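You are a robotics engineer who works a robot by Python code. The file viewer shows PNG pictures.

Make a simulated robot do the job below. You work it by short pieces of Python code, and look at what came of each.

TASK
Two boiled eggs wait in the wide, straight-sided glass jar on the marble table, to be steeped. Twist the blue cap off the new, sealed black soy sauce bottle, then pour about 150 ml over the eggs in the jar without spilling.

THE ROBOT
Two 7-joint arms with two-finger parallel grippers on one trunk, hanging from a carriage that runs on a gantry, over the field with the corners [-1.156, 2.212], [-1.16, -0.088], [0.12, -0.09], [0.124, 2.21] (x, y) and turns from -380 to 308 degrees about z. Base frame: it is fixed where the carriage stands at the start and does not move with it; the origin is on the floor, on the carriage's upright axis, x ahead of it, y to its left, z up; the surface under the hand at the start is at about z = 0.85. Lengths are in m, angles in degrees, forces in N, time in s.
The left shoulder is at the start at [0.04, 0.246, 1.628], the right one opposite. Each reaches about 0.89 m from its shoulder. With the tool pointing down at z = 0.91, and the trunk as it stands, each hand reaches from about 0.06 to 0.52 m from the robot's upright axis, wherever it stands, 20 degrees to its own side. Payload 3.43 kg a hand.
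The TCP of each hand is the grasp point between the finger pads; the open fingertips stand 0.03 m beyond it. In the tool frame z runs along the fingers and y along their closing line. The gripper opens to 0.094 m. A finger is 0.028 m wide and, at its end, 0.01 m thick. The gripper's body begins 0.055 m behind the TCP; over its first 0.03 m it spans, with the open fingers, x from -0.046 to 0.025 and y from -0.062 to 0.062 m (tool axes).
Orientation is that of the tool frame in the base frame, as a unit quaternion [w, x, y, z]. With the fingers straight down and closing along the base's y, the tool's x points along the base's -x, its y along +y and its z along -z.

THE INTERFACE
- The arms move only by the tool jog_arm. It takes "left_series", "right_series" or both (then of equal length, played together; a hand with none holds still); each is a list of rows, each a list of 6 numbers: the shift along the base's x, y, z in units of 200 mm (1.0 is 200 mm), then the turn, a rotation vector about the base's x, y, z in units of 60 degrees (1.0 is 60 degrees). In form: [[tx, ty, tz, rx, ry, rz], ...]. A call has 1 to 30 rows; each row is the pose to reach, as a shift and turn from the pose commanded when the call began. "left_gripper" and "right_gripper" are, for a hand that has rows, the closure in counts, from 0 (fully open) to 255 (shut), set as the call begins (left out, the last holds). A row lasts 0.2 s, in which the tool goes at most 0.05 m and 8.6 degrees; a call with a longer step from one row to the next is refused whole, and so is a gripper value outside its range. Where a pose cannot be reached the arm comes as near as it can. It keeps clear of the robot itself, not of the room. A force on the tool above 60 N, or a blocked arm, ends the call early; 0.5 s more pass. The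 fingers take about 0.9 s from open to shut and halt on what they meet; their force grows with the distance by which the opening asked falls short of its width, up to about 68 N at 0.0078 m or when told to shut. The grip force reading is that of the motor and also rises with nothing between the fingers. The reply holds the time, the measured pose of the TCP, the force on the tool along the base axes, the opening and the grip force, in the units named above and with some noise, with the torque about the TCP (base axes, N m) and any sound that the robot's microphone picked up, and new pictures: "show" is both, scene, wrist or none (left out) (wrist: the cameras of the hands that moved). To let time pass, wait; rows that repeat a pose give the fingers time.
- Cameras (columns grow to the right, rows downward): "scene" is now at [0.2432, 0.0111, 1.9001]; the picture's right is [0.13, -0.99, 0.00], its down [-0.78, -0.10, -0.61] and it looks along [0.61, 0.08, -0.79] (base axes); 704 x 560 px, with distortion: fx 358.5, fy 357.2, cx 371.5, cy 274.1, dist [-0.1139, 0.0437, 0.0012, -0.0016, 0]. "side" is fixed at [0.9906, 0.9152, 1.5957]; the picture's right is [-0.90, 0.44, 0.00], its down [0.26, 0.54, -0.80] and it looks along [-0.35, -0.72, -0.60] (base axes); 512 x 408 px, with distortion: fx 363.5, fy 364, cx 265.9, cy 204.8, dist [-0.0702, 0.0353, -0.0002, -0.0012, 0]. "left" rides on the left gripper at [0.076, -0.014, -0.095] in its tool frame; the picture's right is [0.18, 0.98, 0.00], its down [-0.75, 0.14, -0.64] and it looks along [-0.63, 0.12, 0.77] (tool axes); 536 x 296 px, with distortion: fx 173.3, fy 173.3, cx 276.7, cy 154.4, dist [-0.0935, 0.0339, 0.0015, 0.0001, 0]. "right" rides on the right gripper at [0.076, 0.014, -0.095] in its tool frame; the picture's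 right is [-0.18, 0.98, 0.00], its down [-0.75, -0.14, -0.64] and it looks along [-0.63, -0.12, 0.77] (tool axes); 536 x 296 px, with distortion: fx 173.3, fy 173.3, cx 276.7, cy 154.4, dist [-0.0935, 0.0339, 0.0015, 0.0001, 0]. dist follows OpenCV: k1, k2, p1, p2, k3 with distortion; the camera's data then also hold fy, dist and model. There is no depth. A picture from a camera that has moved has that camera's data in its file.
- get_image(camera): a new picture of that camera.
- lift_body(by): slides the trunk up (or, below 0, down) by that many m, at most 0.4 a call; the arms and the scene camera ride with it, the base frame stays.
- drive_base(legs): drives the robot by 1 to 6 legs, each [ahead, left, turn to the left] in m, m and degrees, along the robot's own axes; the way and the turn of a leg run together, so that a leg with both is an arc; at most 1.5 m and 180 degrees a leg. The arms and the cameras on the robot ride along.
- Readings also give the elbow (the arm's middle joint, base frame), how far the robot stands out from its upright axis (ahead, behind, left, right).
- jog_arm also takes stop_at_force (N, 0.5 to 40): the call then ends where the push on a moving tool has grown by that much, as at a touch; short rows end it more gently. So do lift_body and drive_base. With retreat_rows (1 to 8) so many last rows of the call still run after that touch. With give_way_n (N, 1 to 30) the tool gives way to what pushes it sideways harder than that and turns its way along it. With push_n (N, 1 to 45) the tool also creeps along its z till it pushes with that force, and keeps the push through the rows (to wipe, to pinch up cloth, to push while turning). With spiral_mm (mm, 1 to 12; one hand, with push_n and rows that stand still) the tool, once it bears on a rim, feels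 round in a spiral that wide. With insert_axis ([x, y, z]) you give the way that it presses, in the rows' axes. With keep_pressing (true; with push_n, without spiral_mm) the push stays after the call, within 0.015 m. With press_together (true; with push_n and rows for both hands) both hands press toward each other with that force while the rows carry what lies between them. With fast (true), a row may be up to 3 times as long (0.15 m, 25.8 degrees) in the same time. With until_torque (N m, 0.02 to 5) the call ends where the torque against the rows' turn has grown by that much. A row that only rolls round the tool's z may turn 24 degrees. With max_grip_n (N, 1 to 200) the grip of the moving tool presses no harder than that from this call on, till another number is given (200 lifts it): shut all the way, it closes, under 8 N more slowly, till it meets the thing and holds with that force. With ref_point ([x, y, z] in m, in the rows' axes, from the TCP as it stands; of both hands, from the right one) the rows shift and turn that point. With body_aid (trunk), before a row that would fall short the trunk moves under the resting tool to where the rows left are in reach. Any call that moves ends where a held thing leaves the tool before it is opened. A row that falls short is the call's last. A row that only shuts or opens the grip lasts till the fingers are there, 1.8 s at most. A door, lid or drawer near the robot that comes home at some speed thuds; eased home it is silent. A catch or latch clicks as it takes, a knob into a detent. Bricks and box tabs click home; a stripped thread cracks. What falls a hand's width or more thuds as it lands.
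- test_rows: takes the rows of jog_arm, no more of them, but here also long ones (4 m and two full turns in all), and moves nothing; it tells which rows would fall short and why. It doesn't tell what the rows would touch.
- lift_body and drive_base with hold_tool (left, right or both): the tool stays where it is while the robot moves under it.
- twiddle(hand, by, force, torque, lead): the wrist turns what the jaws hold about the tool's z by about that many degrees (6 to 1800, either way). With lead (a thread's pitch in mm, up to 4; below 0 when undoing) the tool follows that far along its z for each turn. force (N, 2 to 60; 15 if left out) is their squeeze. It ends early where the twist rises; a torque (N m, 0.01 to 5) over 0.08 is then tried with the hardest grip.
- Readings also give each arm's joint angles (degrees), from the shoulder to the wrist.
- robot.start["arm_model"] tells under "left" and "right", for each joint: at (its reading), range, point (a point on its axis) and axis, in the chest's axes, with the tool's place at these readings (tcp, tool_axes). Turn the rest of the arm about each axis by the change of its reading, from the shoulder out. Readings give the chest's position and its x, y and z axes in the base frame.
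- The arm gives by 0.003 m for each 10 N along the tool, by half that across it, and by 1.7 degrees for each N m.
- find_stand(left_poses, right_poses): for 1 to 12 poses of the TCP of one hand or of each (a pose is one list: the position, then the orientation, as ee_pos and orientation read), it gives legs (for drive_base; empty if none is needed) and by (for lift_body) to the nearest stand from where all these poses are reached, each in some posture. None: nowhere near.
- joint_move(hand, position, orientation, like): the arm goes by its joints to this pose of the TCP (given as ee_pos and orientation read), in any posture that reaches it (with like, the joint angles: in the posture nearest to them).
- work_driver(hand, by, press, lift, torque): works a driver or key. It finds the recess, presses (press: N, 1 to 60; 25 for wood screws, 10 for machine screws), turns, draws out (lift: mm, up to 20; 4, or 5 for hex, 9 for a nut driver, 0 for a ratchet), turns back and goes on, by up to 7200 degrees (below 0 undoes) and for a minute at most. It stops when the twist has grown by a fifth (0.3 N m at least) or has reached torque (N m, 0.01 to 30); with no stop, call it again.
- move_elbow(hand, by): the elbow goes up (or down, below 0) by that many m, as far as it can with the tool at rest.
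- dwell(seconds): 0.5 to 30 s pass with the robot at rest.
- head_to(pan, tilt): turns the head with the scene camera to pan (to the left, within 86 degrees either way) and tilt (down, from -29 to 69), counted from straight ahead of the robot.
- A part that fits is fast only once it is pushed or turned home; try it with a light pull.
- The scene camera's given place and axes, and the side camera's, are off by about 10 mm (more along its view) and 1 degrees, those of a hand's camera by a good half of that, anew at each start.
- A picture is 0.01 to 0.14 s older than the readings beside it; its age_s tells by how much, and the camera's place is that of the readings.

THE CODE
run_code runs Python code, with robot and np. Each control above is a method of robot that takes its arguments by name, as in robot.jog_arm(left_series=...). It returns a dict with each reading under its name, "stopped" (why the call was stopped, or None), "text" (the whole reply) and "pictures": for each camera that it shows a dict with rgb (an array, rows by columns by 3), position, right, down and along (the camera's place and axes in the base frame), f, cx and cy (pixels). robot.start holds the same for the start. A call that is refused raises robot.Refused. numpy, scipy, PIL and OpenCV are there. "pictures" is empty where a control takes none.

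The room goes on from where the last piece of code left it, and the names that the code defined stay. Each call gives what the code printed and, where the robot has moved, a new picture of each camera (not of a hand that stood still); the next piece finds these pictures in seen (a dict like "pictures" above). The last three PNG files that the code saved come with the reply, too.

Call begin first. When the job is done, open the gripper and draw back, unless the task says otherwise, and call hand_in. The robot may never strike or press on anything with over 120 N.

Request:
begin()

```text
The code runs in /workdir/runs/start0.
clock: 0.0
left_ee_pos: [0.4587, 0.2976, 1.3421]
left_orientation: [0.0, -0.001, 1.0, 0.001]
left_force: [0.2, 0.0, 0.5]
left_moment: [-0.02, 0.0, 0.01]
left_opening: 0.0941
left_finger_force: 0.1
left_joint angles: [94.7, 54.1, -99.6, 107.3, -83.7, 0.9, 143.0]
left_elbow: [0.2625, 0.503, 1.6408]
right_ee_pos: [0.539, -0.0835, 1.2662]
right_orientation: [0.001, 0.0, 1.0, 0.0]
right_force: [-0.4, 0.3, 0.1]
right_moment: [-0.01, -0.01, 0.02]
right_opening: 0.0941
right_finger_force: 0.1
right_joint angles: [25.5, -9.9, -12.8, 86.4, -8.1, -113.7, 23.2]
right_elbow: [0.2088, -0.1821, 1.341]
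trunk travel left (down, up): [-0.781, 0.0]
robot x, y, heading: [0.0008, 0.0017, -0.1]
stands out: [0.59, 0.094, 0.577, 0.313]
chest position: [0.0001, -0.0012, 1.6275]
chest axes: [[1.0, 0.0, 0.0], [0.0, 1.0, 0.0], [0.0, 0.0, 1.0]]
head pan, tilt: [7.6, 52.4]
at 0 s; pictures: scene, right, left, side
```

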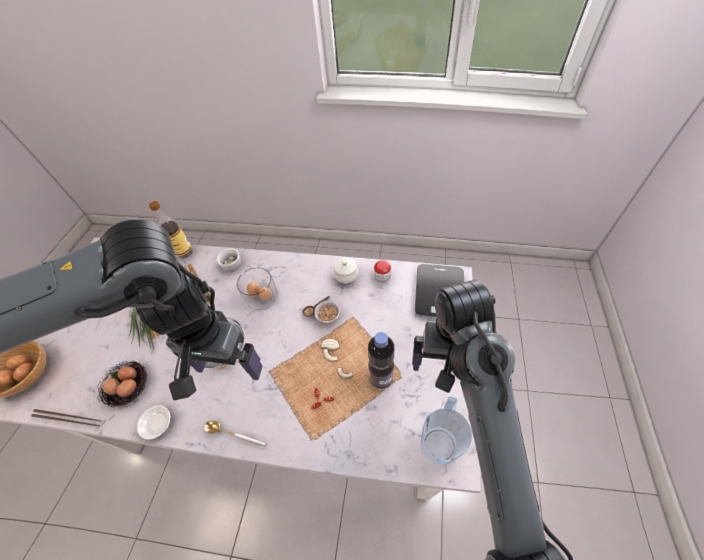

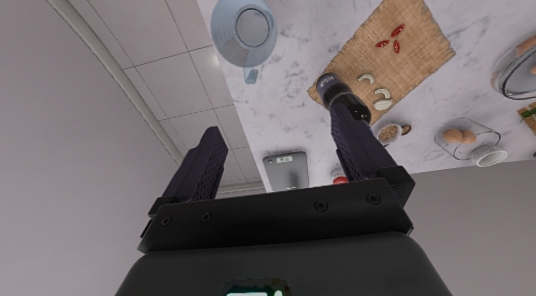

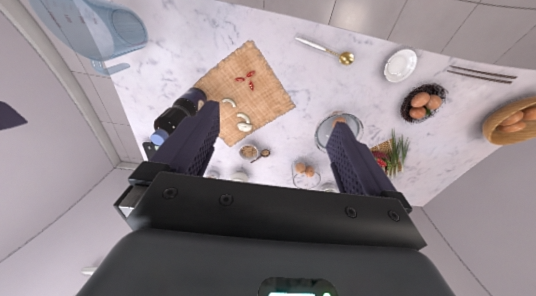

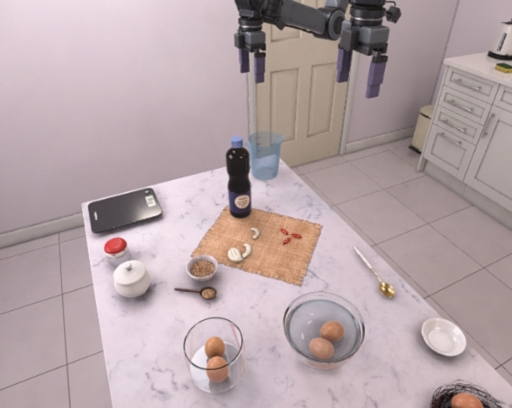

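```python
import numpy as np, cv2, json
from PIL import Image
from scipy.spatial.transform import Rotation as R
S=robot.start
print([k for k in S.keys()])
for k,v in S['pictures'].items():
    print(k,{a:(b if a!='rgb' else b.shape) for a,b in v.items()})
print(json.dumps(S['arm_model']))
def save(p,name,box=None,s=3):
    im=p['rgb'] if isinstance(p,dict) else p
    if box: im=im[box[1]:box[3],box[0]:box[2]]
    im=cv2.resize(im,None,fx=s,fy=s,interpolation=cv2.INTER_CUBIC)
    Image.fromarray(im).save(name)
save(S['pictures']['side'],'a.png',(70,110,400,408),4)
save(S['pictures']['scene'],'b.png',(130,180,490,500),4)
```

```text
['stopped', 'text', 'clock', 'left_ee_pos', 'left_orientation', 'left_force', 'left_moment', 'left_opening', 'left_finger_force', 'left_joint angles', 'left_elbow', 'right_ee_pos', 'right_orientation', 'right_force', 'right_moment', 'right_opening', 'right_finger_force', 'right_joint angles', 'right_elbow', 'trunk travel left (down, up)', 'robot x, y, heading', 'stands out', 'chest position', 'chest axes', 'head pan, tilt', 'pictures', 'arm_model']
scene {'position': array([0.2432, 0.0111, 1.9001]), 'right': array([ 0.1322, -0.9912,  0.    ]), 'down': array([-0.7849, -0.1047, -0.6107]), 'along': array([ 0.6054,  0.0807, -0.7918]), 'f': 358.5, 'cx': 371.5, 'cy': 274.1, 'fy': 357.2, 'dist': array([-0.1139,  0.0437,  0.0012, -0.0016,  0.    ]), 'model': 'radial', 'age_s': 0.05, 'rgb': (560, 704, 3)}
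right {'position': array([ 0.464 , -0.0695,  1.3614]), 'right': array([1.842e-01, 9.829e-01, 2.000e-04]), 'down': array([ 0.7528, -0.1412,  0.6429]), 'along': array([ 0.6319, -0.1182, -0.7659]), 'f': 173.3, 'cx': 276.7, 'cy': 154.4, 'fy': 173.3, 'dist': array([-0.0935,  0.0339,  0.0015,  0.0001,  0.    ]), 'model': 'radial', 'age_s': 0.042, 'rgb': (296, 536, 3)}
left {'position': array([0.3818, 0.2844, 1.4371]), 'right': array([-1.842e-01,  9.829e-01, -4.000e-04]), 'down': array([0.7538, 0.1416, 0.6417]), 'along': array([ 0.6307,  0.1179, -0.767 ]), 'f': 173.3, 'cx': 276.7, 'cy': 154.4, 'fy': 173.3, 'dist': array([-0.0935,  0.0339,  0.0015,  0.0001,  0.    ]), 'model': 'radial', 'age_s': 0.045, 'rgb': (296, 536, 3)}
side {'position': array([0.9906, 0.9152, 1.5957]), 'right': array([-0.8993,  0.4374,  0.    ]), 'down': array([ 0.264 ,  0.5429, -0.7972]), 'along': array([-0.3487, -0.7169, -0.6037]), 'f': 363.5, 'cx': 265.9, 'cy': 204.8, 'fy': 364.0, 'dist': array([-0.0702,  0.0353, -0.0002, -0.0012,  0.    ]), 'model': 'radial', 'age_s': 0.035, 'rgb': (408, 512, 3)}
{"left": {"at": [94.69, 54.09, -99.59, 107.27, -83.65, 0.91, 143.01], "range": [[-66.0, 170.0], [-23.0, 147.0], [-147.0, 147.0], [2.0, 144.0], [-84.0, 84.0], [-115.0, 115.0], [-172.0, 172.0]], "point": [[0.04, 0.1732, 0.0], [0.04, 0.2462, 0.0], [0.0994, 0.3285, 0.0049], [0.2634, 0.5025, 0.0131], [0.458, 0.2969, -0.0177], [0.459, 0.2977, -0.0958], [0.459, 0.2977, -0.1508]], "axis": [[0.0, -1.0, 0.0], [-0.0818, 0.0, 0.9967], [-0.5846, -0.8099, -0.048], [-0.0539, 0.0978, -0.9937], [-0.7986, -0.6016, -0.0159], [-0.6017, 0.7987, -0.0001], [0.0, 0.0001, 1.0]], "slides": [false, false, false, false, false, false, false], "tcp": [0.459, 0.2976, -0.2858], "tool_axes": [[-1.0, 0.0, 0.0], [0.0, 1.0, -0.0001], [0.0, -0.0001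, -1.0]]}, "right": {"at": [25.51, -9.94, -12.81, 86.42, -8.05, -113.72, 23.23], "range": [[-66.0, 170.0], [-23.0, 147.0], [-147.0, 147.0], [2.0, 144.0], [-84.0, 84.0], [-115.0, 115.0], [-172.0, 172.0]], "point": [[0.04, -0.1732, 0.0], [0.04, -0.2462, 0.0], [0.0831, -0.2286, -0.0903], [0.2107, -0.1809, -0.2869], [0.4737, -0.1112, -0.2029], [0.5395, -0.083, -0.1714], [0.5395, -0.083, -0.2264]], "axis": [[0.0, -1.0, 0.0], [-0.9025, 0.0, -0.4307], [0.4242, 0.1726, -0.889], [0.2726, -0.9605, -0.0564], [0.3696, 0.1586, -0.9156], [0.3943, -0.919, 0.0], [-0.0001, 0.0, -1.0]], "slides": [false, false, false, false, false, false, false], "tcp": [0.5395, -0.083, -0.3614], "tool_axes": [[-1.0, 0.0001, 0.0001], [0.0001, 1.0, 0.0], [-0.0001, 0.0, -1.0]]}}
at 0 s; pictures: a.png, b.png
```

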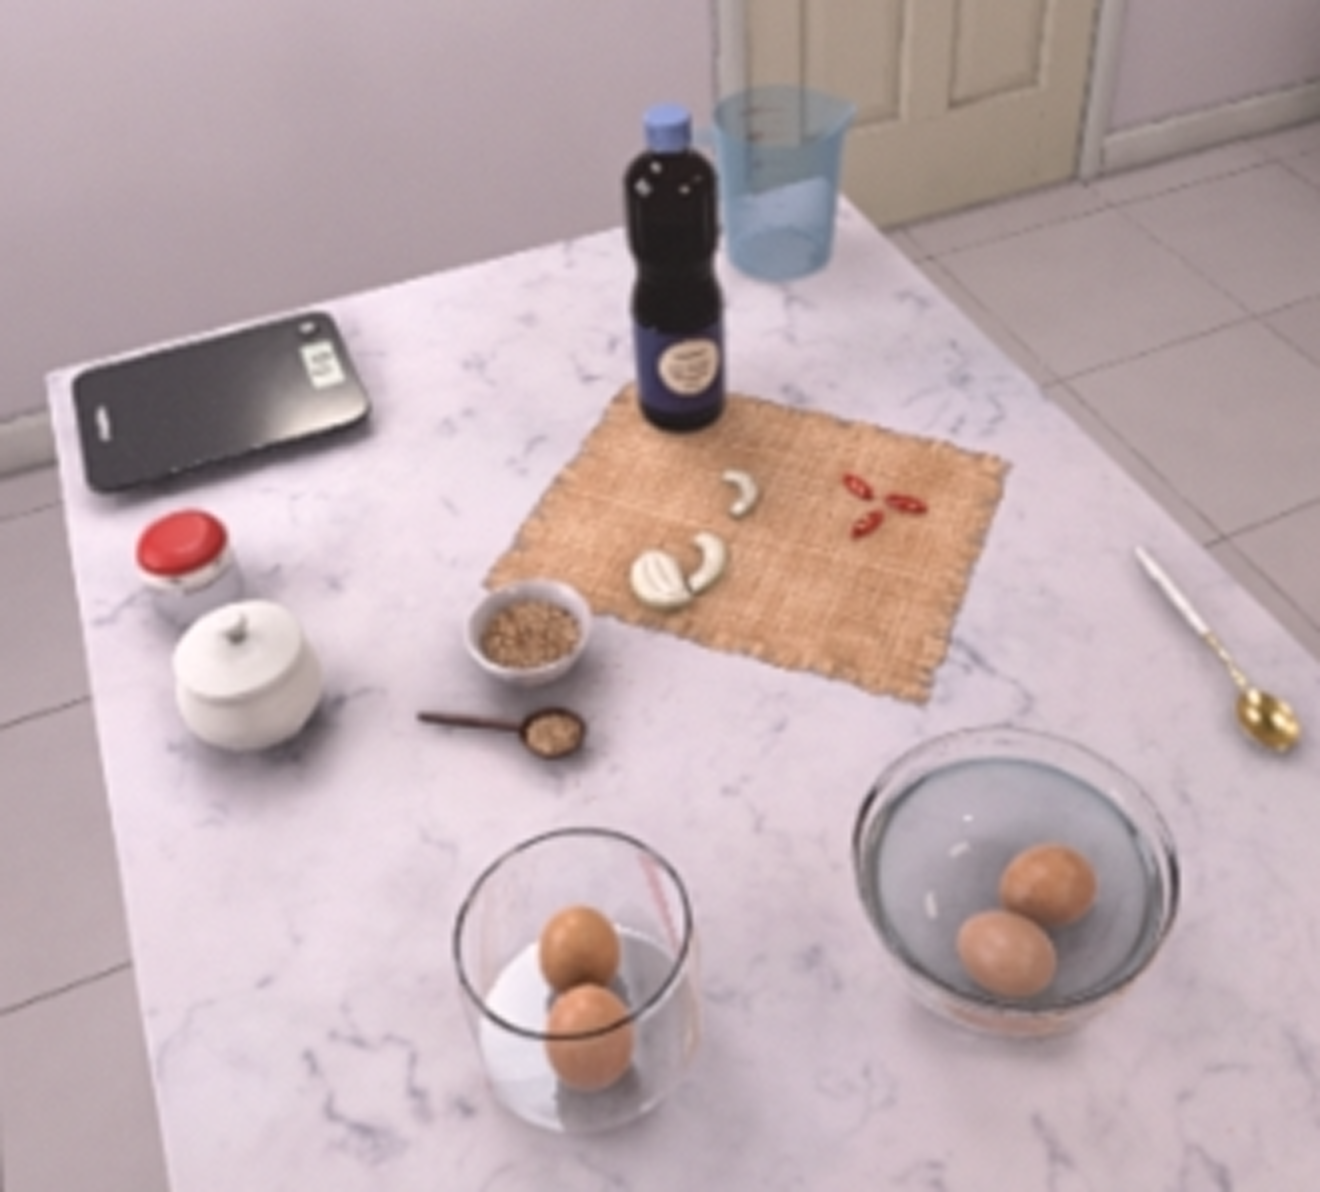

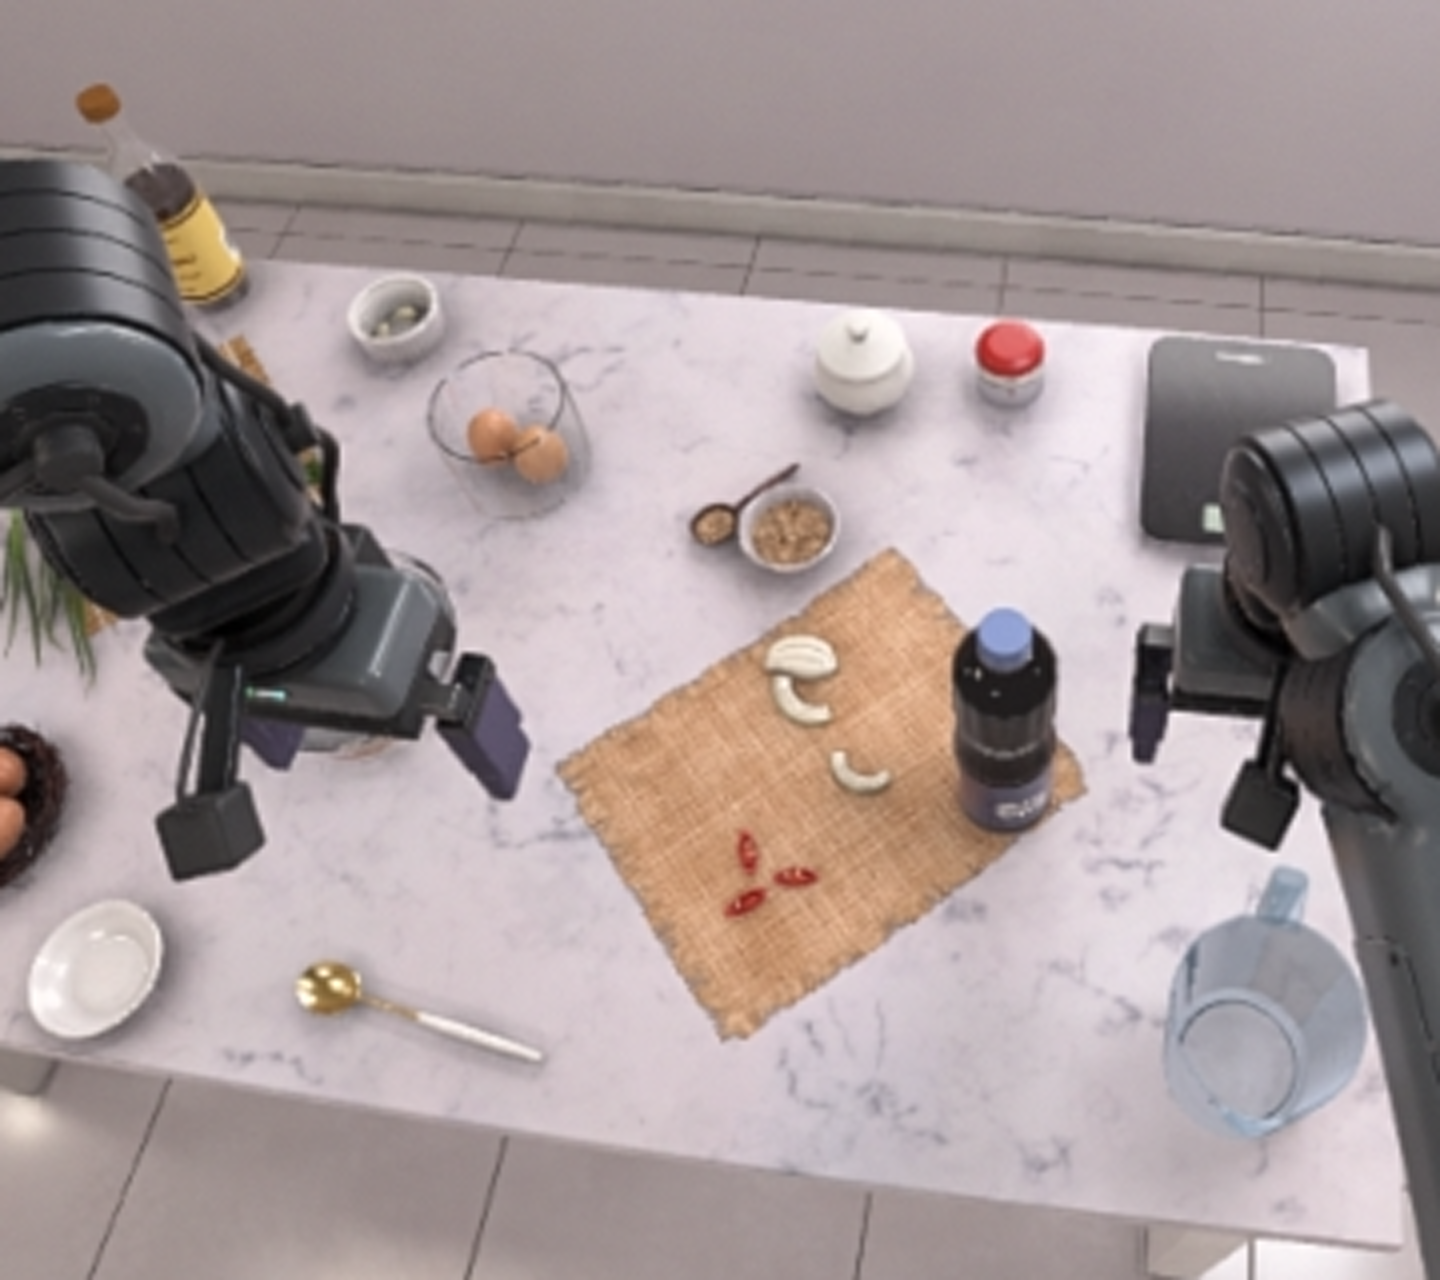

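```python
def Kmat(p): return np.array([[p['f'],0,p['cx']],[0,p.get('fy',p['f']),p['cy']],[0,0,1.]])
def Rc(p): return np.stack([p['right'],p['down'],p['along']],1)
def ray(p,uv):
    n=cv2.undistortPointsIter(np.array([[uv]],float),Kmat(p),np.array(p['dist'],float),None,None,(3,50,1e-9))[0,0]
    d=Rc(p)@np.array([n[0],n[1],1]); return np.array(p['position'],float),d/np.linalg.norm(d)
def onz(p,uv,z):
    o,d=ray(p,uv); return o+d*(z-o[2])/d[2]
def tri(*obs):
    A=np.zeros((3,3));b=np.zeros(3);rs=[]
    for p,uv in obs:
        o,d=ray(p,uv);M=np.eye(3)-np.outer(d,d);A+=M;b+=M@o;rs.append((o,M))
    X=np.linalg.solve(A,b); return X.round(4),[round(float(np.linalg.norm(M@(X-o))),4) for o,M in rs]
def proj(p,X):
    X=np.atleast_2d(np.array(X,float)); Xc=(X-p['position'])@Rc(p)
    uv,_=cv2.projectPoints(Xc,np.zeros(3),np.zeros(3),Kmat(p),np.array(p['dist'],float)); return uv[:,0,:]
P0=S['pictures']; sc=P0['scene']; sd=P0['side']
def A_(u,v): return (70+(u+.5)/4-.5,110+(v+.5)/4-.5)
def B_(u,v): return (130+(u+.5)/4-.5,180+(v+.5)/4-.5)
pairs={'captop':((667,115),(1004,630)),'jarrim':((573,932),(496,405)),'matc1':((486,583),(892,548)),'matc2':((927,700),(558,768)),'matc3':((1010,463),(728,1040)),
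'tablecorner':((47,374),(1368,349)),'spoonend':((1138,550),(542,1056)),'spoon2':((420,717),(797,467)),'knob':((237,622),(858,326)),'red':((183,541),(1010,345)),'egg1':((580,950),(540,455)),'egg2':((590,1037),(493,434)),'chili':((905,504),(745,902)),'chili2':((857,487),(796,877)),'chili3':((868,523),(748,851))}
for k,(a,b) in pairs.items(): print(k,tri((sd,A_(*a)),(sc,B_(*b))))
save(P0['right'],'a.png',(180,0,536,200),4)
save(P0['left'],'b.png',(100,0,456,200),4)
```

```text
captop (array([0.6537, 0.0407, 1.1226]), [0.0046, 0.0046])
jarrim (array([0.9039, 0.5002, 0.934 ]), [0.0036, 0.0036])
matc1 (array([0.8576, 0.1561, 0.8518]), [0.0023, 0.0023])
matc2 (array([0.6265, 0.3825, 0.8468]), [0.0002, 0.0002])
matc3 (array([0.4472, 0.2053, 0.8507]), [0.0001, 0.0001])
tablecorner (array([ 1.1302, -0.254 ,  0.8523]), [0.0009, 0.0009])
spoonend (array([0.4169, 0.3311, 0.8512]), [0.0004, 0.0004])
spoon2 (array([0.9316, 0.2535, 0.848 ]), [0.003, 0.003])
knob (array([1.0234, 0.2108, 0.9393]), [0.0012, 0.0012])
red (array([1.0467, 0.0795, 0.9055]), [0.001, 0.001])
egg1 (array([0.8969, 0.4739, 0.8736]), [0.0032, 0.0032])
egg2 (array([0.9106, 0.5231, 0.8749]), [0.0015, 0.0015])
chili (array([0.5453, 0.2133, 0.8518]), [0.002, 0.002])
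chili2 (array([0.5689, 0.18  , 0.8518]), [0.0021, 0.0021])
chili3 (array([0.582 , 0.2198, 0.8528]), [0.001, 0.001])
at 0 s; pictures: a.png, b.png
```

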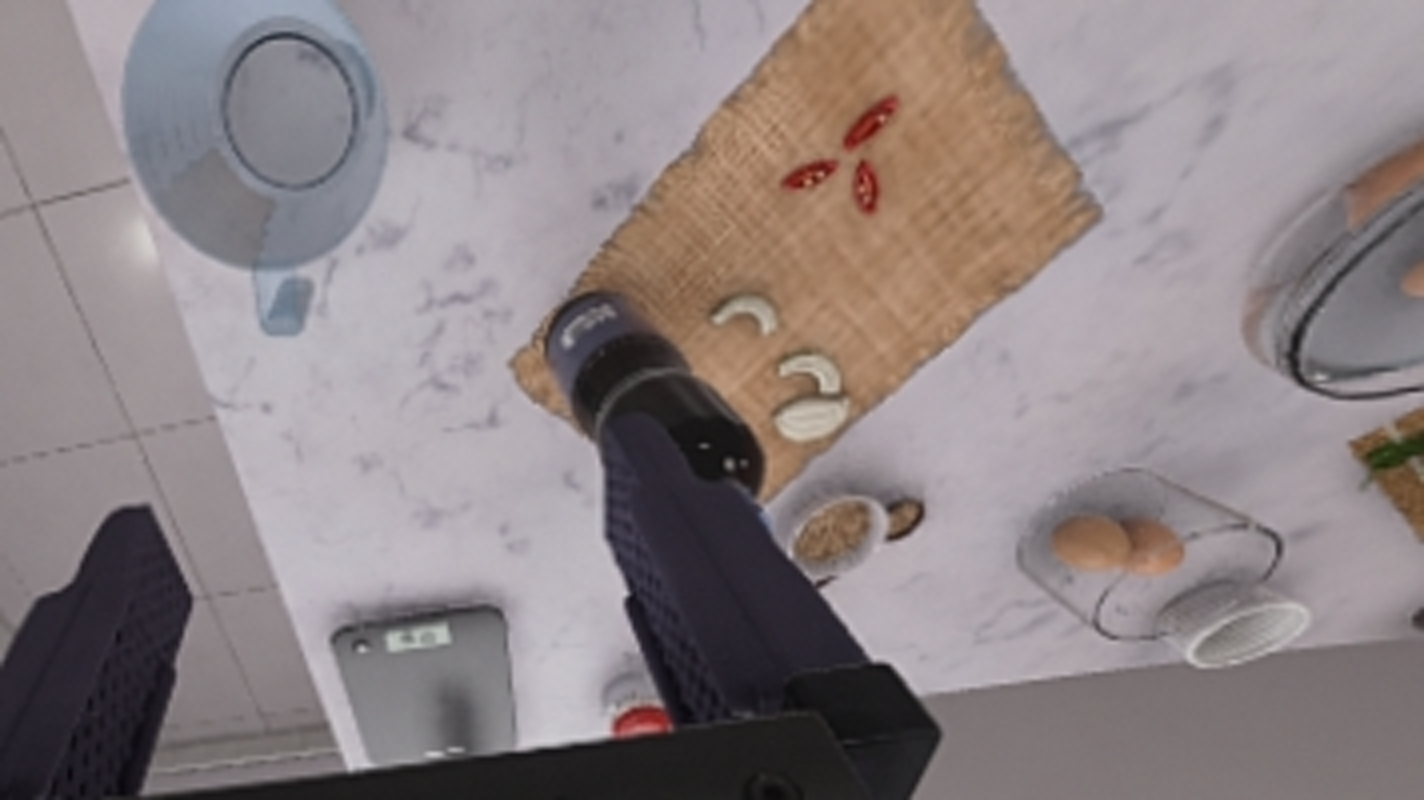

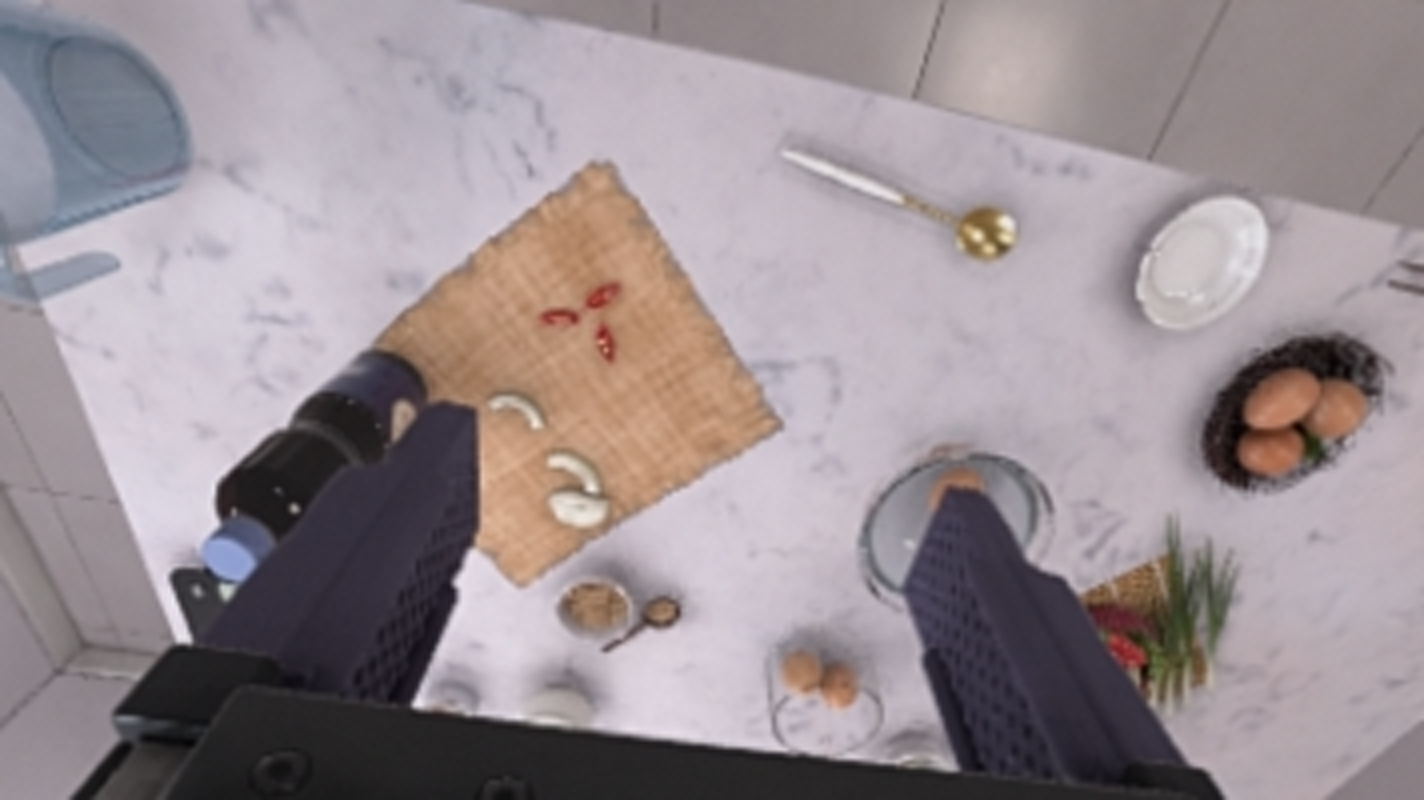

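```python
from scipy.optimize import least_squares
AM=S['arm_model']
def fk(hand,q,chest=np.zeros(3),Rch=np.eye(3)):
    m=AM[hand]; Rm=np.eye(3); t=np.zeros(3); pts=[]
    for i in range(7):
        a=np.array(m['axis'][i]); a/=np.linalg.norm(a); p=np.array(m['point'][i])
        pts.append(Rm@p+t)
        Ri=R.from_rotvec(a*np.radians(q[i]-m['at'][i])).as_matrix()
        t=t+Rm@(p-Ri@p); Rm=Rm@Ri
    tcp=Rm@np.array(m['tcp'])+t; Rt=Rm@np.array(m['tool_axes']).T
    return Rch@tcp+chest,Rch@Rt,np.array([Rch@p+chest for p in pts])
def q2R(q): return R.from_quat([q[1],q[2],q[3],q[0]]).as_matrix()
def R2q(M):
    x=R.from_matrix(M).as_quat(); return [float(x[3]),float(x[0]),float(x[1]),float(x[2])]
def ik(hand,pos,Rt,chest,q0,Rch=np.eye(3),w=0.0002):
    rg=np.array(AM[hand]['range'])
    def f(q):
        p,M,_=fk(hand,q,chest,Rch)
        return np.r_[(p-pos)*10,R.from_matrix(M@Rt.T).as_rotvec()*2,w*(q-q0)]
    r=least_squares(f,np.clip(q0,rg[:,0]+3.1,rg[:,1]-3.1),bounds=(rg[:,0]+3,rg[:,1]-3))
    return r.x,np.linalg.norm(r.fun[:6])
print(fk('right',S['right_joint angles'],np.array(S['chest position']))[:2])
# bottle profile from side
B=np.array([0.654,0.041])
def onplane(p,uv,B):
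    o,d=ray(p,uv); n=np.r_[B-o[:2],0]; n/=np.linalg.norm(n)
    return o+d*((np.r_[B,0]-o)@n)/(d@n)
for a,b in [((644,120),(691,120)),((626,185),(718,183)),((631,250),(718,248)),((637,272),(714,270)),((633,305),(722,300)),((640,400),(725,398))]:
    a_=onplane(sd,A_(*a),B);b_=onplane(sd,A_(*b),B);print(np.linalg.norm(a_-b_).round(4),((a_+b_)/2).round(4))
for uv in [(455,940),(692,922),(583,828),(560,1036)]:
    print([onz(sd,A_(*uv),z).round(3) for z in (0.94,0.96)])
for i in range(3):
    r=robot.dwell(seconds=3); print(r['right_force'],r['right_moment'],r['left_force'])
print(r['text'])
```

```text
(array([ 0.53963371, -0.08460173,  1.2657876 ]), array([[-9.99999684e-01, -7.86675297e-04, -1.80911198e-04],
       [-7.86523829e-04,  9.99999346e-01, -8.35832511e-04],
       [ 1.81568608e-04, -8.35679948e-04, -9.99999639e-01]]))
0.0333 [0.6576 0.0396 1.1211]
0.0671 [0.6567 0.0399 1.0693]
0.0655 [0.6574 0.0397 1.0135]
0.0586 [0.6575 0.0396 0.9938]
0.0688 [0.6573 0.0397 0.9649]
0.069 [0.6574 0.0397 0.8705]
[array([0.962, 0.48 , 0.94 ]), array([0.963, 0.494, 0.96 ])]
[array([0.851, 0.522, 0.94 ]), array([0.856, 0.534, 0.96 ])]
[array([0.882, 0.445, 0.94 ]), array([0.885, 0.459, 0.96 ])]
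[array([0.932, 0.551, 0.94 ]), array([0.933, 0.562, 0.96 ])]
[-0.1, 0.1, -0.3] [-0.02, 0.0, 0.01] [0.0, 0.1, 0.3]
[-0.2, 0.0, 0.4] [-0.04, 0.03, 0.01] [0.2, 1.0, -0.3]
[-1.0, 0.1, 1.1] [0.03, 0.04, -0.01] [0.1, 0.6, -0.2]
clock: 9.0
left_ee_pos: [0.4587, 0.2976, 1.3421]
left_orientation: [0.0, -0.001, 1.0, 0.001]
left_force: [0.1, 0.6, -0.2]
left_mean force: [-0.04, -0.1, -0.09]
left_moment: [0.01, -0.01, -0.01]
left_opening: 0.0941
left_finger_force: 0.1
left_joint angles: [94.7, 54.1, -99.6, 107.3, -83.6, 0.9, 143.0]
left_elbow: [0.2625, 0.503, 1.6408]
right_ee_pos: [0.539, -0.0835, 1.2662]
right_orientation: [0.001, 0.0, 1.0, 0.0]
right_force: [-1.0, 0.1, 1.1]
right_mean force: [-0.11, 0.07, 0.1]
right_moment: [0.03, 0.04, -0.01]
right_opening: 0.0941
right_finger_force: 0.1
right_joint angles: [25.5, -9.9, -12.8, 86.4, -8.1, -113.7, 23.2]
right_elbow: [0.2088, -0.1821, 1.341]
trunk travel left (down, up): [-0.781, 0.0]
robot x, y, heading: [0.0008, 0.0017, -0.1]
stands out: [0.59, 0.094, 0.577, 0.313]
chest position: [0.0001, -0.0012, 1.6275]
chest axes: [[1.0, 0.0, 0.0], [0.0, 1.0, 0.0], [0.0, 0.0, 1.0]]
head pan, tilt: [7.6, 52.4]
at 9 s; pictures: scene, side
```

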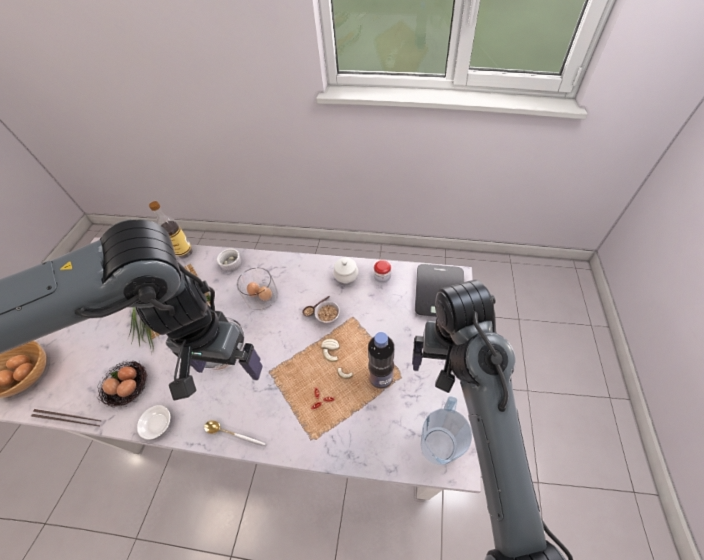

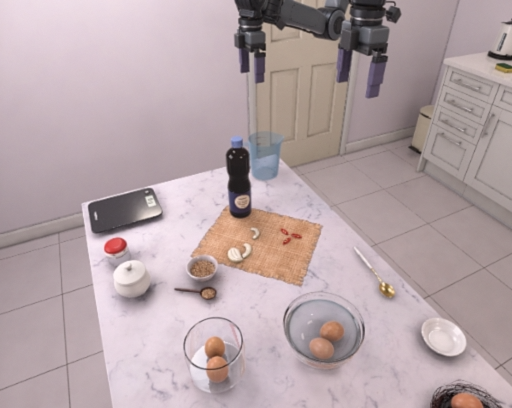

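```python
import time
t=time.time()
for i in range(4):
    r=robot.dwell(seconds=20); print(r['right_mean force'],r['left_mean force'])
print(time.time()-t)
def Rx(a): return R.from_euler('x',a,degrees=True).as_matrix()
def Ry(a): return R.from_euler('y',a,degrees=True).as_matrix()
def Rz(a): return R.from_euler('z',a,degrees=True).as_matrix()
DOWN=np.diag([-1.,1,-1])
HD=Ry(-90)@DOWN   # horizontal, camera under
HU=Rx(180)@HD
print(HD.round(),HU.round())
np.set_printoptions(precision=4,suppress=True,linewidth=160)
qr=np.array(S['right_joint angles']);ql=np.array(S['left_joint angles'])
for ch in [(0,0,1.38),(0.05,0,1.42),(0.05,0.1,1.42),(0.1,0.1,1.45)]:
  ch=np.array(ch)
  for yaw in (0,20):
    q,e=ik('right',np.array([0.655,0.04,0.993]),Rz(yaw)@HD,ch,qr); print(ch,yaw,q.round(),round(e,3),fk('right',q,ch)[2][3])
  q,e=ik('left',np.array([0.655,0.04,1.125]),DOWN,ch,ql); print('  L',q.round(),round(e,3),fk('left',q,ch)[2][3])
for ch in [(0.11,0.45,1.3),(0.11,0.55,1.3),(0.11,0.6,1.35)]:
  ch=np.array(ch)
  for roll in (0,-60,-100):
    q,e=ik('right',np.array([0.905,0.36,1.0]),Rx(roll)@HD,ch,qr); print(ch,roll,q.round(),round(e,3),fk('right',q,ch)[2][3])
```

```text
[-0.02, 0.0, 0.01] [-0.04, 0.03, 0.01]
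[0.01, -0.03, 0.02] [-0.05, -0.05, 0.03]
[-0.01, -0.01, 0.05] [0.03, 0.0, -0.12]
[0.01, -0.03, 0.04] [0.01, -0.02, 0.03]
31.00311017036438
[[-0.  0.  1.]
 [ 0.  1.  0.]
 [-1.  0. -0.]] [[-0.  0.  1.]
 [ 0. -1.  0.]
 [ 1.  0.  0.]]
[0.   0.   1.38] 0 [ 26. -12. -51.  48.  49.  -0.  21.] 0.0 [ 0.2025 -0.1506  1.0969]
[0.   0.   1.38] 20 [ 17.  -6. -31.  65.  12.   6.   5.] 0.0 [ 0.1653 -0.1925  1.0683]
  L [ 103.  -14. -144.   36.  -60.   52.  149.] 0.001 [0.3623 0.1475 1.4262]
[0.05 0.   1.42] 0 [ 19. -12. -52.  50.  52.   5.  20.] 0.0 [ 0.2162 -0.152   1.1185]
[0.05 0.   1.42] 20 [ 10.  -5. -33.  67.  14.  11.   4.] 0.0 [ 0.1767 -0.1983  1.0946]
  L [  94.   -1. -108.   49.  -79.   15.  140.] 0.0 [0.4283 0.2131 1.4342]
[0.05 0.1  1.42] 0 [ 10.  -1. -39.  70.  39.   6.  11.] 0.0 [ 0.1705 -0.12    1.0905]
[0.05 0.1  1.42] 20 [  5.   1. -21.  77.   1.  10.   3.] 0.0 [ 0.1464 -0.1439  1.0845]
  L [ 102.  -20. -140.   43.  -54.   45.  164.] 0.037 [0.3996 0.2113 1.4616]
[0.1  0.1  1.45] 0 [  3.  -1. -39.  72.  40.  11.  11.] 0.0 [ 0.182  -0.1227  1.1133]
[0.1  0.1  1.45] 20 [ -2.   3. -23.  79.   3.  14.   2.] 0.0 [ 0.1573 -0.1506  1.1103]
  L [  90.  -11. -106.   48.  -78.   11.  150.] 0.0 [0.4666 0.2509 1.4434]
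[0.11 0.45 1.3 ] 0 [ 39.  -4. -32.  48.  27.  -2.  18.] 0.0 [0.383  0.244  1.0555]
[0.11 0.45 1.3 ] -60 [ 50.   6. -70.  44.  37. -19.  -9.] 0.0 [0.4181 0.1987 1.0907]
[0.11 0.45 1.3 ] -100 [ 60.   9. -95.  44.  37. -32. -27.] 0.0 [0.4416 0.182  1.1262]
[0.11 0.55 1.3 ] 0 [ 34.   4. -21.  57.  15.  -2.  14.] 0.0 [0.3626 0.2927 1.0347]
[0.11 0.55 1.3 ] -60 [ 43.  16. -54.  55.  29. -12. -16.] 0.0 [0.3908 0.2345 1.0699]
[0.11 0.55 1.3 ] -100 [ 52.  21. -76.  54.  35. -20. -39.] 0.0 [0.4126 0.2136 1.1034]
[0.11 0.6  1.35] 0 [ 34.   5. -16.  48.  10.   7.  15.] 0.0 [0.3653 0.3311 1.0877]
[0.11 0.6  1.35] -60 [ 42.  16. -52.  44.  28.  -1. -13.] 0.0 [0.3873 0.2866 1.1158]
[0.11 0.6  1.35] -100 [ 50.  19. -78.  41.  36. -11. -32.] 0.0 [0.4072 0.2714 1.1432]
at 89 s; pictures: scene, side
```

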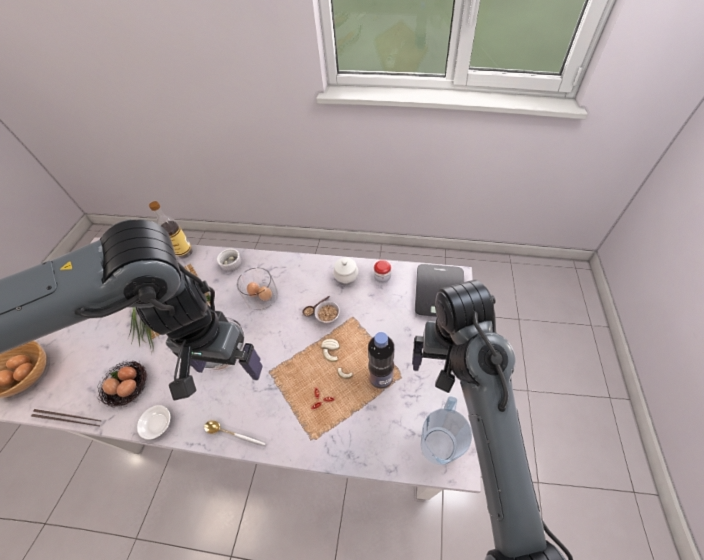

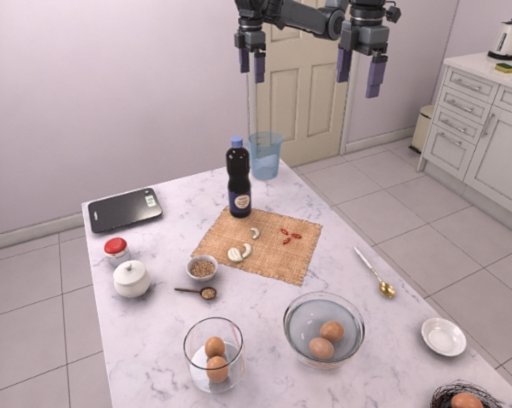

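```python
def C_(u,v): return (180+(u+.5)/4-.5,0+(v+.5)/4-.5)
def D_(u,v): return (100+(u+.5)/4-.5,0+(v+.5)/4-.5)
print('jug bottom',tri((sd,A_(781,252)),(sc,B_(1237,1058)),(P0['right'],C_(290,110)),(P0['left'],D_(112,108))))
print('jug rim',tri((sd,A_(783,112)),(sc,B_(1265,1022))))
for uv in [(1163,1040),(1366,1020),(1255,1135),(1290,875)]: print(onz(sc,B_(*uv),1.0))
print('bowl',[onz(sd,A_(*uv),0.92) for uv in [(855,860),(1178,890),(1005,728),(1030,1012)]])
print('cap',tri((sd,A_(667,115)),(sc,B_(1004,630)),(P0['left'],D_(229,553))))
print('chili',tri((sd,A_(905,504)),(sc,B_(745,902)),(P0['left'],D_(603,295)),(P0['right'],C_(871,122))))
rng=np.random.default_rng(0)
for ch in [(0.1,0.05,1.45),(0.1,0.1,1.45),(0.1,0.1,1.5),(0.1,0.15,1.45)]:
  ch=np.array(ch);print(ch)
  for yaw in (-10,0):
    q,e=ik('right',np.array([0.655,0.04,0.993]),Rz(yaw)@HD,ch,qr); print(' R',yaw,q.round(),round(e,3),fk('right',q,ch)[2][3:6].ravel())
  for q0 in ([50,-10,0,60,0,-100,0],[70,0,-60,60,-50,-50,90],ql):
    q,e=ik('left',np.array([0.655,0.04,1.125]),DOWN,ch,np.array(q0,float)); print('  L',q.round(),round(e,3),fk('left',q,ch)[2][3])
```

```text
jug bottom (array([ 0.4772, -0.137 ,  0.8557]), [0.0074, 0.0078, 0.0064, 0.0091])
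jug rim (array([ 0.4734, -0.1416,  1.0033]), [0.005, 0.005])
[ 0.4523 -0.0787  1.    ]
[ 0.4778 -0.2001  1.    ]
[ 0.4054 -0.135   1.    ]
[ 0.5625 -0.1531  1.    ]
bowl [array([0.7534, 0.514 , 0.92  ]), array([0.6082, 0.6069, 0.92  ]), array([0.6317, 0.4732, 0.92  ]), array([0.717 , 0.6298, 0.92  ])]
cap (array([0.6533, 0.0431, 1.1179]), [0.009, 0.0015, 0.0079])
chili (array([0.5443, 0.2198, 0.8535]), [0.0068, 0.0057, 0.0087, 0.0039])
[0.1  0.05 1.45]
 R -10 [ 17. -10. -61.  48.  68.  -1.  27.] 0.0 [ 0.25   -0.1131  1.139   0.3908  0.0862  0.9922  0.4679  0.073   0.993 ]
 R 0 [  8.  -5. -47.  64.  48.  10.  14.] 0.0 [ 0.2061 -0.1437  1.1205  0.388   0.0434  1.0065  0.465   0.04    0.993 ]
  L [  34.  -16.  -22.   76.    0. -112.   26.] 0.056 [0.3456 0.194  1.1989]
  L [  62.  -20.    7.   24.  -81. -106.   97.] 0.356 [0.4378 0.1836 1.3299]
  L [  90.   -1. -103.   59.  -79.    6.  150.] 0.0 [0.4782 0.2593 1.4425]
[0.1  0.1  1.45]
 R -10 [ 10.  -3. -51.  61.  61.   4.  20.] 0.0 [ 0.2205 -0.1025  1.1224  0.3914  0.0885  0.9984  0.4679  0.073   0.993 ]
 R 0 [  3.  -1. -39.  72.  40.  11.  11.] 0.0 [ 0.182  -0.1227  1.1133  0.3882  0.0429  1.0076  0.465   0.04    0.993 ]
  L [  38.  -19.  -27.   68.   10. -110.   24.] 0.0 [0.3576 0.2224 1.2196]
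  L [ 70. -20. -17.  14. -81. -79. 105.] 0.244 [0.4468 0.2218 1.3714]
  L [  90.  -11. -106.   48.  -78.   11.  150.] 0.0 [0.4666 0.2509 1.4434]
[0.1 0.1 1.5]
 R -10 [ 11. -11. -41.  45.  56.  18.  23.] 0.0 [ 0.2265 -0.0608  1.1823  0.3965  0.0956  1.0158  0.4679  0.073   0.993 ]
 R 0 [  5.  -5. -35.  58.  38.  21.  14.] 0.0 [ 0.1952 -0.0965  1.168   0.392   0.0467  1.0203  0.465   0.04    0.993 ]
  L [  36.  -19.  -28.   64.   11. -104.   22.] 0.0 [0.3486 0.2239 1.2606]
  L [ 54. -20. -11.  34. -81. -93. 103.] 0.027 [0.4144 0.2248 1.3396]
  L [  86.  -13. -110.   43.  -74.   11.  148.] 0.0 [0.4612 0.2397 1.4644]
[0.1  0.15 1.45]
 R -10 [  5.   1. -42.  70.  53.   7.  16.] 0.0 [ 0.1929 -0.081   1.1143  0.3919  0.0891  1.0022  0.4679  0.073   0.993 ]
 R 0 [ -1.   3. -32.  77.  33.  11.   9.] 0.0 [ 0.1613 -0.0956  1.1105  0.3883  0.0426  1.0083  0.465   0.04    0.993 ]
  L [  41.  -20.  -39.   64.   33. -108.   11.] 0.207 [0.3632 0.2617 1.2312]
  L [ 67. -20. -33.  25. -81. -64. 113.] 0.284 [0.4383 0.2642 1.3533]
  L [  92.  -20. -115.   41.  -72.   21.  154.] 0.07 [0.449  0.2537 1.4493]
at 89 s; pictures: none, as the robot has not moved
```

```python
ST={'r':r}
def upd(r): ST['r']=r; return r
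def pose(h): r=ST['r']; return np.array(r[h+'_ee_pos']),q2R(r[h+'_orientation'])
def mkrows(dp,rv,vmax=0.02,amax=5,hold=1,ease=True):
    dp=np.array(dp,float);rv=np.array(rv,float)
    k=1.5 if ease else 1
    n=int(np.ceil(max(k*np.linalg.norm(dp)/vmax,k*np.linalg.norm(rv)/amax,1)))
    n=min(n,30-hold)
    s=np.arange(1,n+1)/n
    if ease: s=3*s**2-2*s**3
    rows=[list(np.r_[dp*x/0.2,rv*x/60]) for x in s]
    return [[float(v) for v in x] for x in rows+[rows[-1]]*hold]
def brief(r,hs=('left','right')):
    if r.get('stopped'): print('STOPPED',r['stopped'])
    for h in hs:
        print(h,r[h+'_ee_pos'],r[h+'_orientation'],'F',r.get(h+'_mean force',r[h+'_force']),'M',r[h+'_moment'],'op',r[h+'_opening'],r[h+'_finger_force'],'q',r[h+'_joint angles'],'elb',r[h+'_elbow'])
    for l in r['text'].split('\n'):
        if not any(l.startswith(x) for x in ('left_','right_','clock','trunk travel','robot x','stands out','chest','head pan')): print('  >>',l)
def rel(h,dp=(0,0,0),rv=(0,0,0),vmax=0.02,amax=5,hold=1,grip=None,ease=True,quiet=False,**kw):
    a={h+'_series':mkrows(dp,rv,vmax,amax,hold,ease)}
    if grip is not None: a[h+'_gripper']=int(grip)
    r=upd(robot.jog_arm(**a,**kw))
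    if not quiet or r.get('stopped'): brief(r,(h,))
    return r
def delta(h,pos=None,Rt=None):
    p,M=pose(h)
    dp=np.zeros(3) if pos is None else np.array(pos)-p
    rv=np.zeros(3) if Rt is None else np.degrees(R.from_matrix(Rt@M.T).as_rotvec())
    return dp,rv
def goto(h,pos=None,Rt=None,**kw):
    dp,rv=delta(h,pos,Rt); return rel(h,dp,rv,**kw)
def test(h,pos=None,Rt=None):
    dp,rv=delta(h,pos,Rt); t=robot.test_rows(**{h+'_series':mkrows(dp,rv)}); print(t['text'] if isinstance(t,dict) else t)
def img(c):
    g=robot.get_image(camera=c); return g['pictures'][c] if 'pictures' in g else g
test('right',(0.56,0.03,1.33),Ry(30)@HD)
goto('right',(0.56,0.03,1.33),Ry(30)@HD,vmax=0.03,amax=6)
CAL=[('scene',P0['scene']),('side',P0['side']),('left',P0['left']),('right',P0['right'])]
CAL.append(('right',img('right')))
```

```text
every row is in reach
right [0.5605, 0.029, 1.3314] [0.5, 0.003, 0.866, 0.0] F [0.5, 0.4, -0.6] M [0.02, -0.02, 0.0] op 0.0941 0.0 q [58.1, 18.1, -90.5, 100.5, 15.0, -82.3, 75.8] elb [0.3185, -0.3212, 1.4503]
  >> right joints allow a turn about the tool's z of: [190.0, -360.0]
at 92 s; pictures: scene, right, side
```

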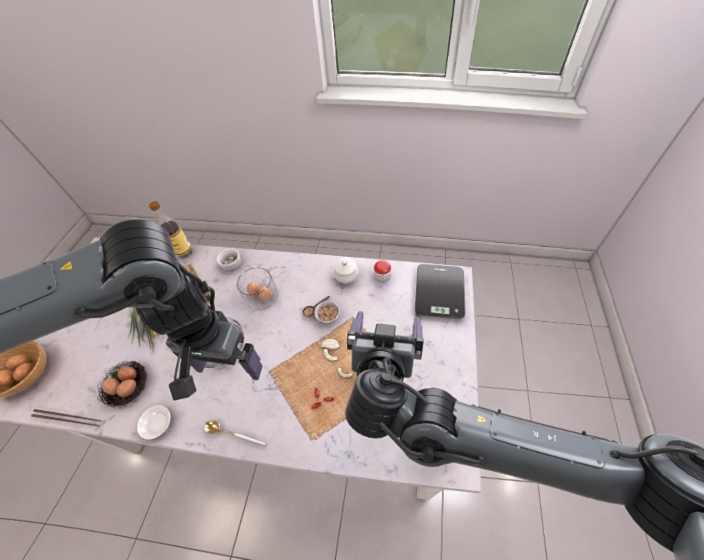

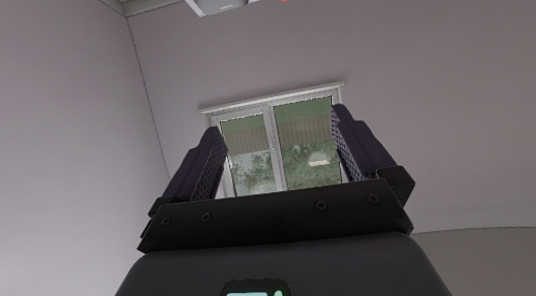

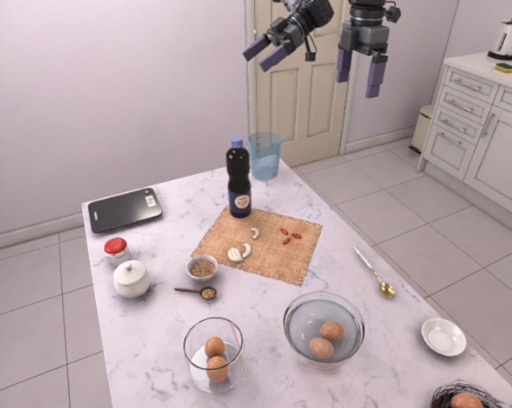

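```python
r=upd(robot.drive_base(legs=[[0.1,0.08,0]],hold_tool='right')); brief(r); print(r['robot x, y, heading'],r['chest position'])
CAL.append(('left',img('left')));CAL.append(('scene',img('scene')))
goto('right',(0.55,0.04,1.25),Ry(15)@HD)
r=upd(robot.lift_body(by=-0.17,hold_tool='right')); brief(r); print(r['robot x, y, heading'],r['chest position'])
CAL.append(('left',img('left')));CAL.append(('scene',img('scene')))
```

```text
left [0.5585, 0.377, 1.3418] [0.0, 0.0, 1.0, 0.001] F [-0.3, -1.1, -0.4] M [0.02, 0.02, -0.01] op 0.0941 0.1 q [94.7, 54.1, -99.6, 107.3, -83.6, 0.9, 143.0] elb [0.3658, 0.5844, 1.6415]
right [0.5599, 0.0282, 1.3304] [0.5, 0.003, 0.866, 0.0] F [-0.3, -1.1, -0.1] M [-0.01, 0.0, 0.01] op 0.0941 0.0 q [73.8, 30.1, -115.4, 124.3, 20.2, -91.6, 91.8] elb [0.4288, -0.3093, 1.5319]
[0.103, 0.0765, 0.1] [0.1005, 0.0801, 1.6278]
right [0.5508, 0.0421, 1.2506] [0.609, 0.0, 0.794, 0.002] F [-0.3, 0.6, -0.3] M [-0.01, 0.01, 0.02] op 0.0941 0.0 q [84.6, 4.7, -144.9, 110.9, 8.3, -100.2, 136.6] elb [0.4753, -0.177, 1.5677]
  >> right joints allow a turn about the tool's z of: [40.0, -150.0]
left [0.5595, 0.3772, 1.1711] [0.0, 0.0, 1.0, 0.001] F [0.5, 0.2, -0.4] M [0.0, -0.01, 0.02] op 0.0941 0.0 q [94.8, 54.1, -99.8, 107.3, -83.6, 1.0, 143.1] elb [0.363, 0.5832, 1.4729]
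right [0.5505, 0.0424, 1.2508] [0.607, -0.001, 0.795, 0.002] F [0.6, -0.2, 0.4] M [-0.01, -0.01, 0.01] op 0.0941 0.1 q [92.2, 22.6, -123.6, 131.4, 10.8, -103.2, 110.4] elb [0.462, -0.2744, 1.4541]
[0.103, 0.0766, 0.1] [0.0996, 0.081, 1.4581]
at 101 s; pictures: scene, right, left, side
```

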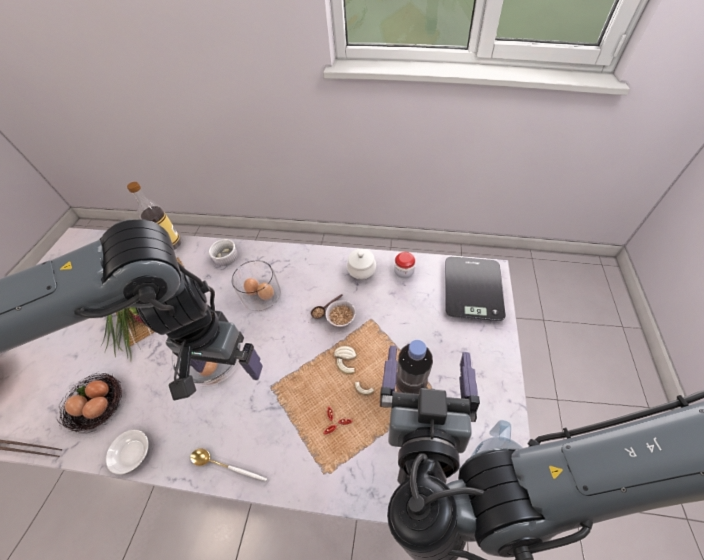

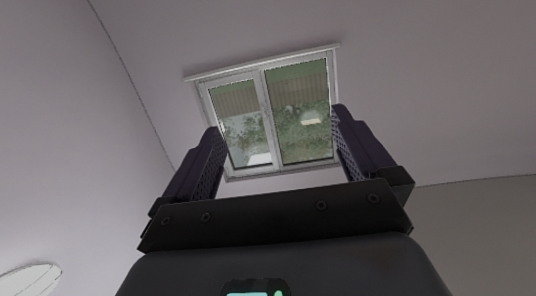

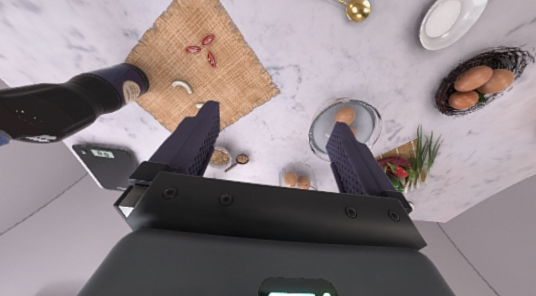

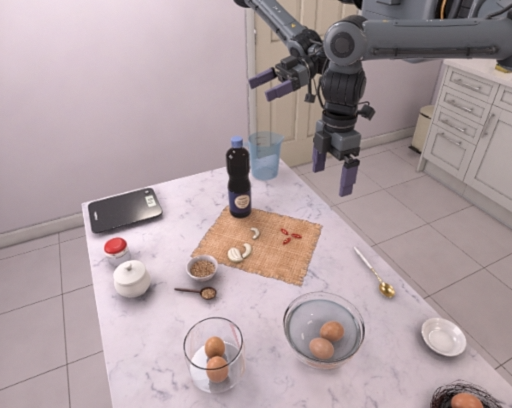

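```python
def armpts(h):
    r=ST['r']; return fk(h,r[h+'_joint angles'],np.array(r['chest position']),np.array(r['chest axes']).T)[2]
goto('right',(0.56,0.045,1.12),HD); print(armpts('right')[3:])
```

```text
right [0.5617, 0.0451, 1.1201] [0.708, 0.0, 0.706, -0.002] F [-0.8, -0.1, -0.1] M [0.0, -0.02, -0.01] op 0.0941 0.1 q [86.5, -0.4, -145.7, 108.7, -4.3, -112.1, 149.6] elb [0.4753, -0.1466, 1.4085]
  >> right joints allow a turn about the tool's z of: [20.0, -130.0]
[[ 0.4758 -0.1468  1.4093]
 [ 0.4     0.0097  1.1838]
 [ 0.3708  0.0464  1.1211]
 [ 0.4258  0.0461  1.1213]]
at 103 s; pictures: scene, right, side
```

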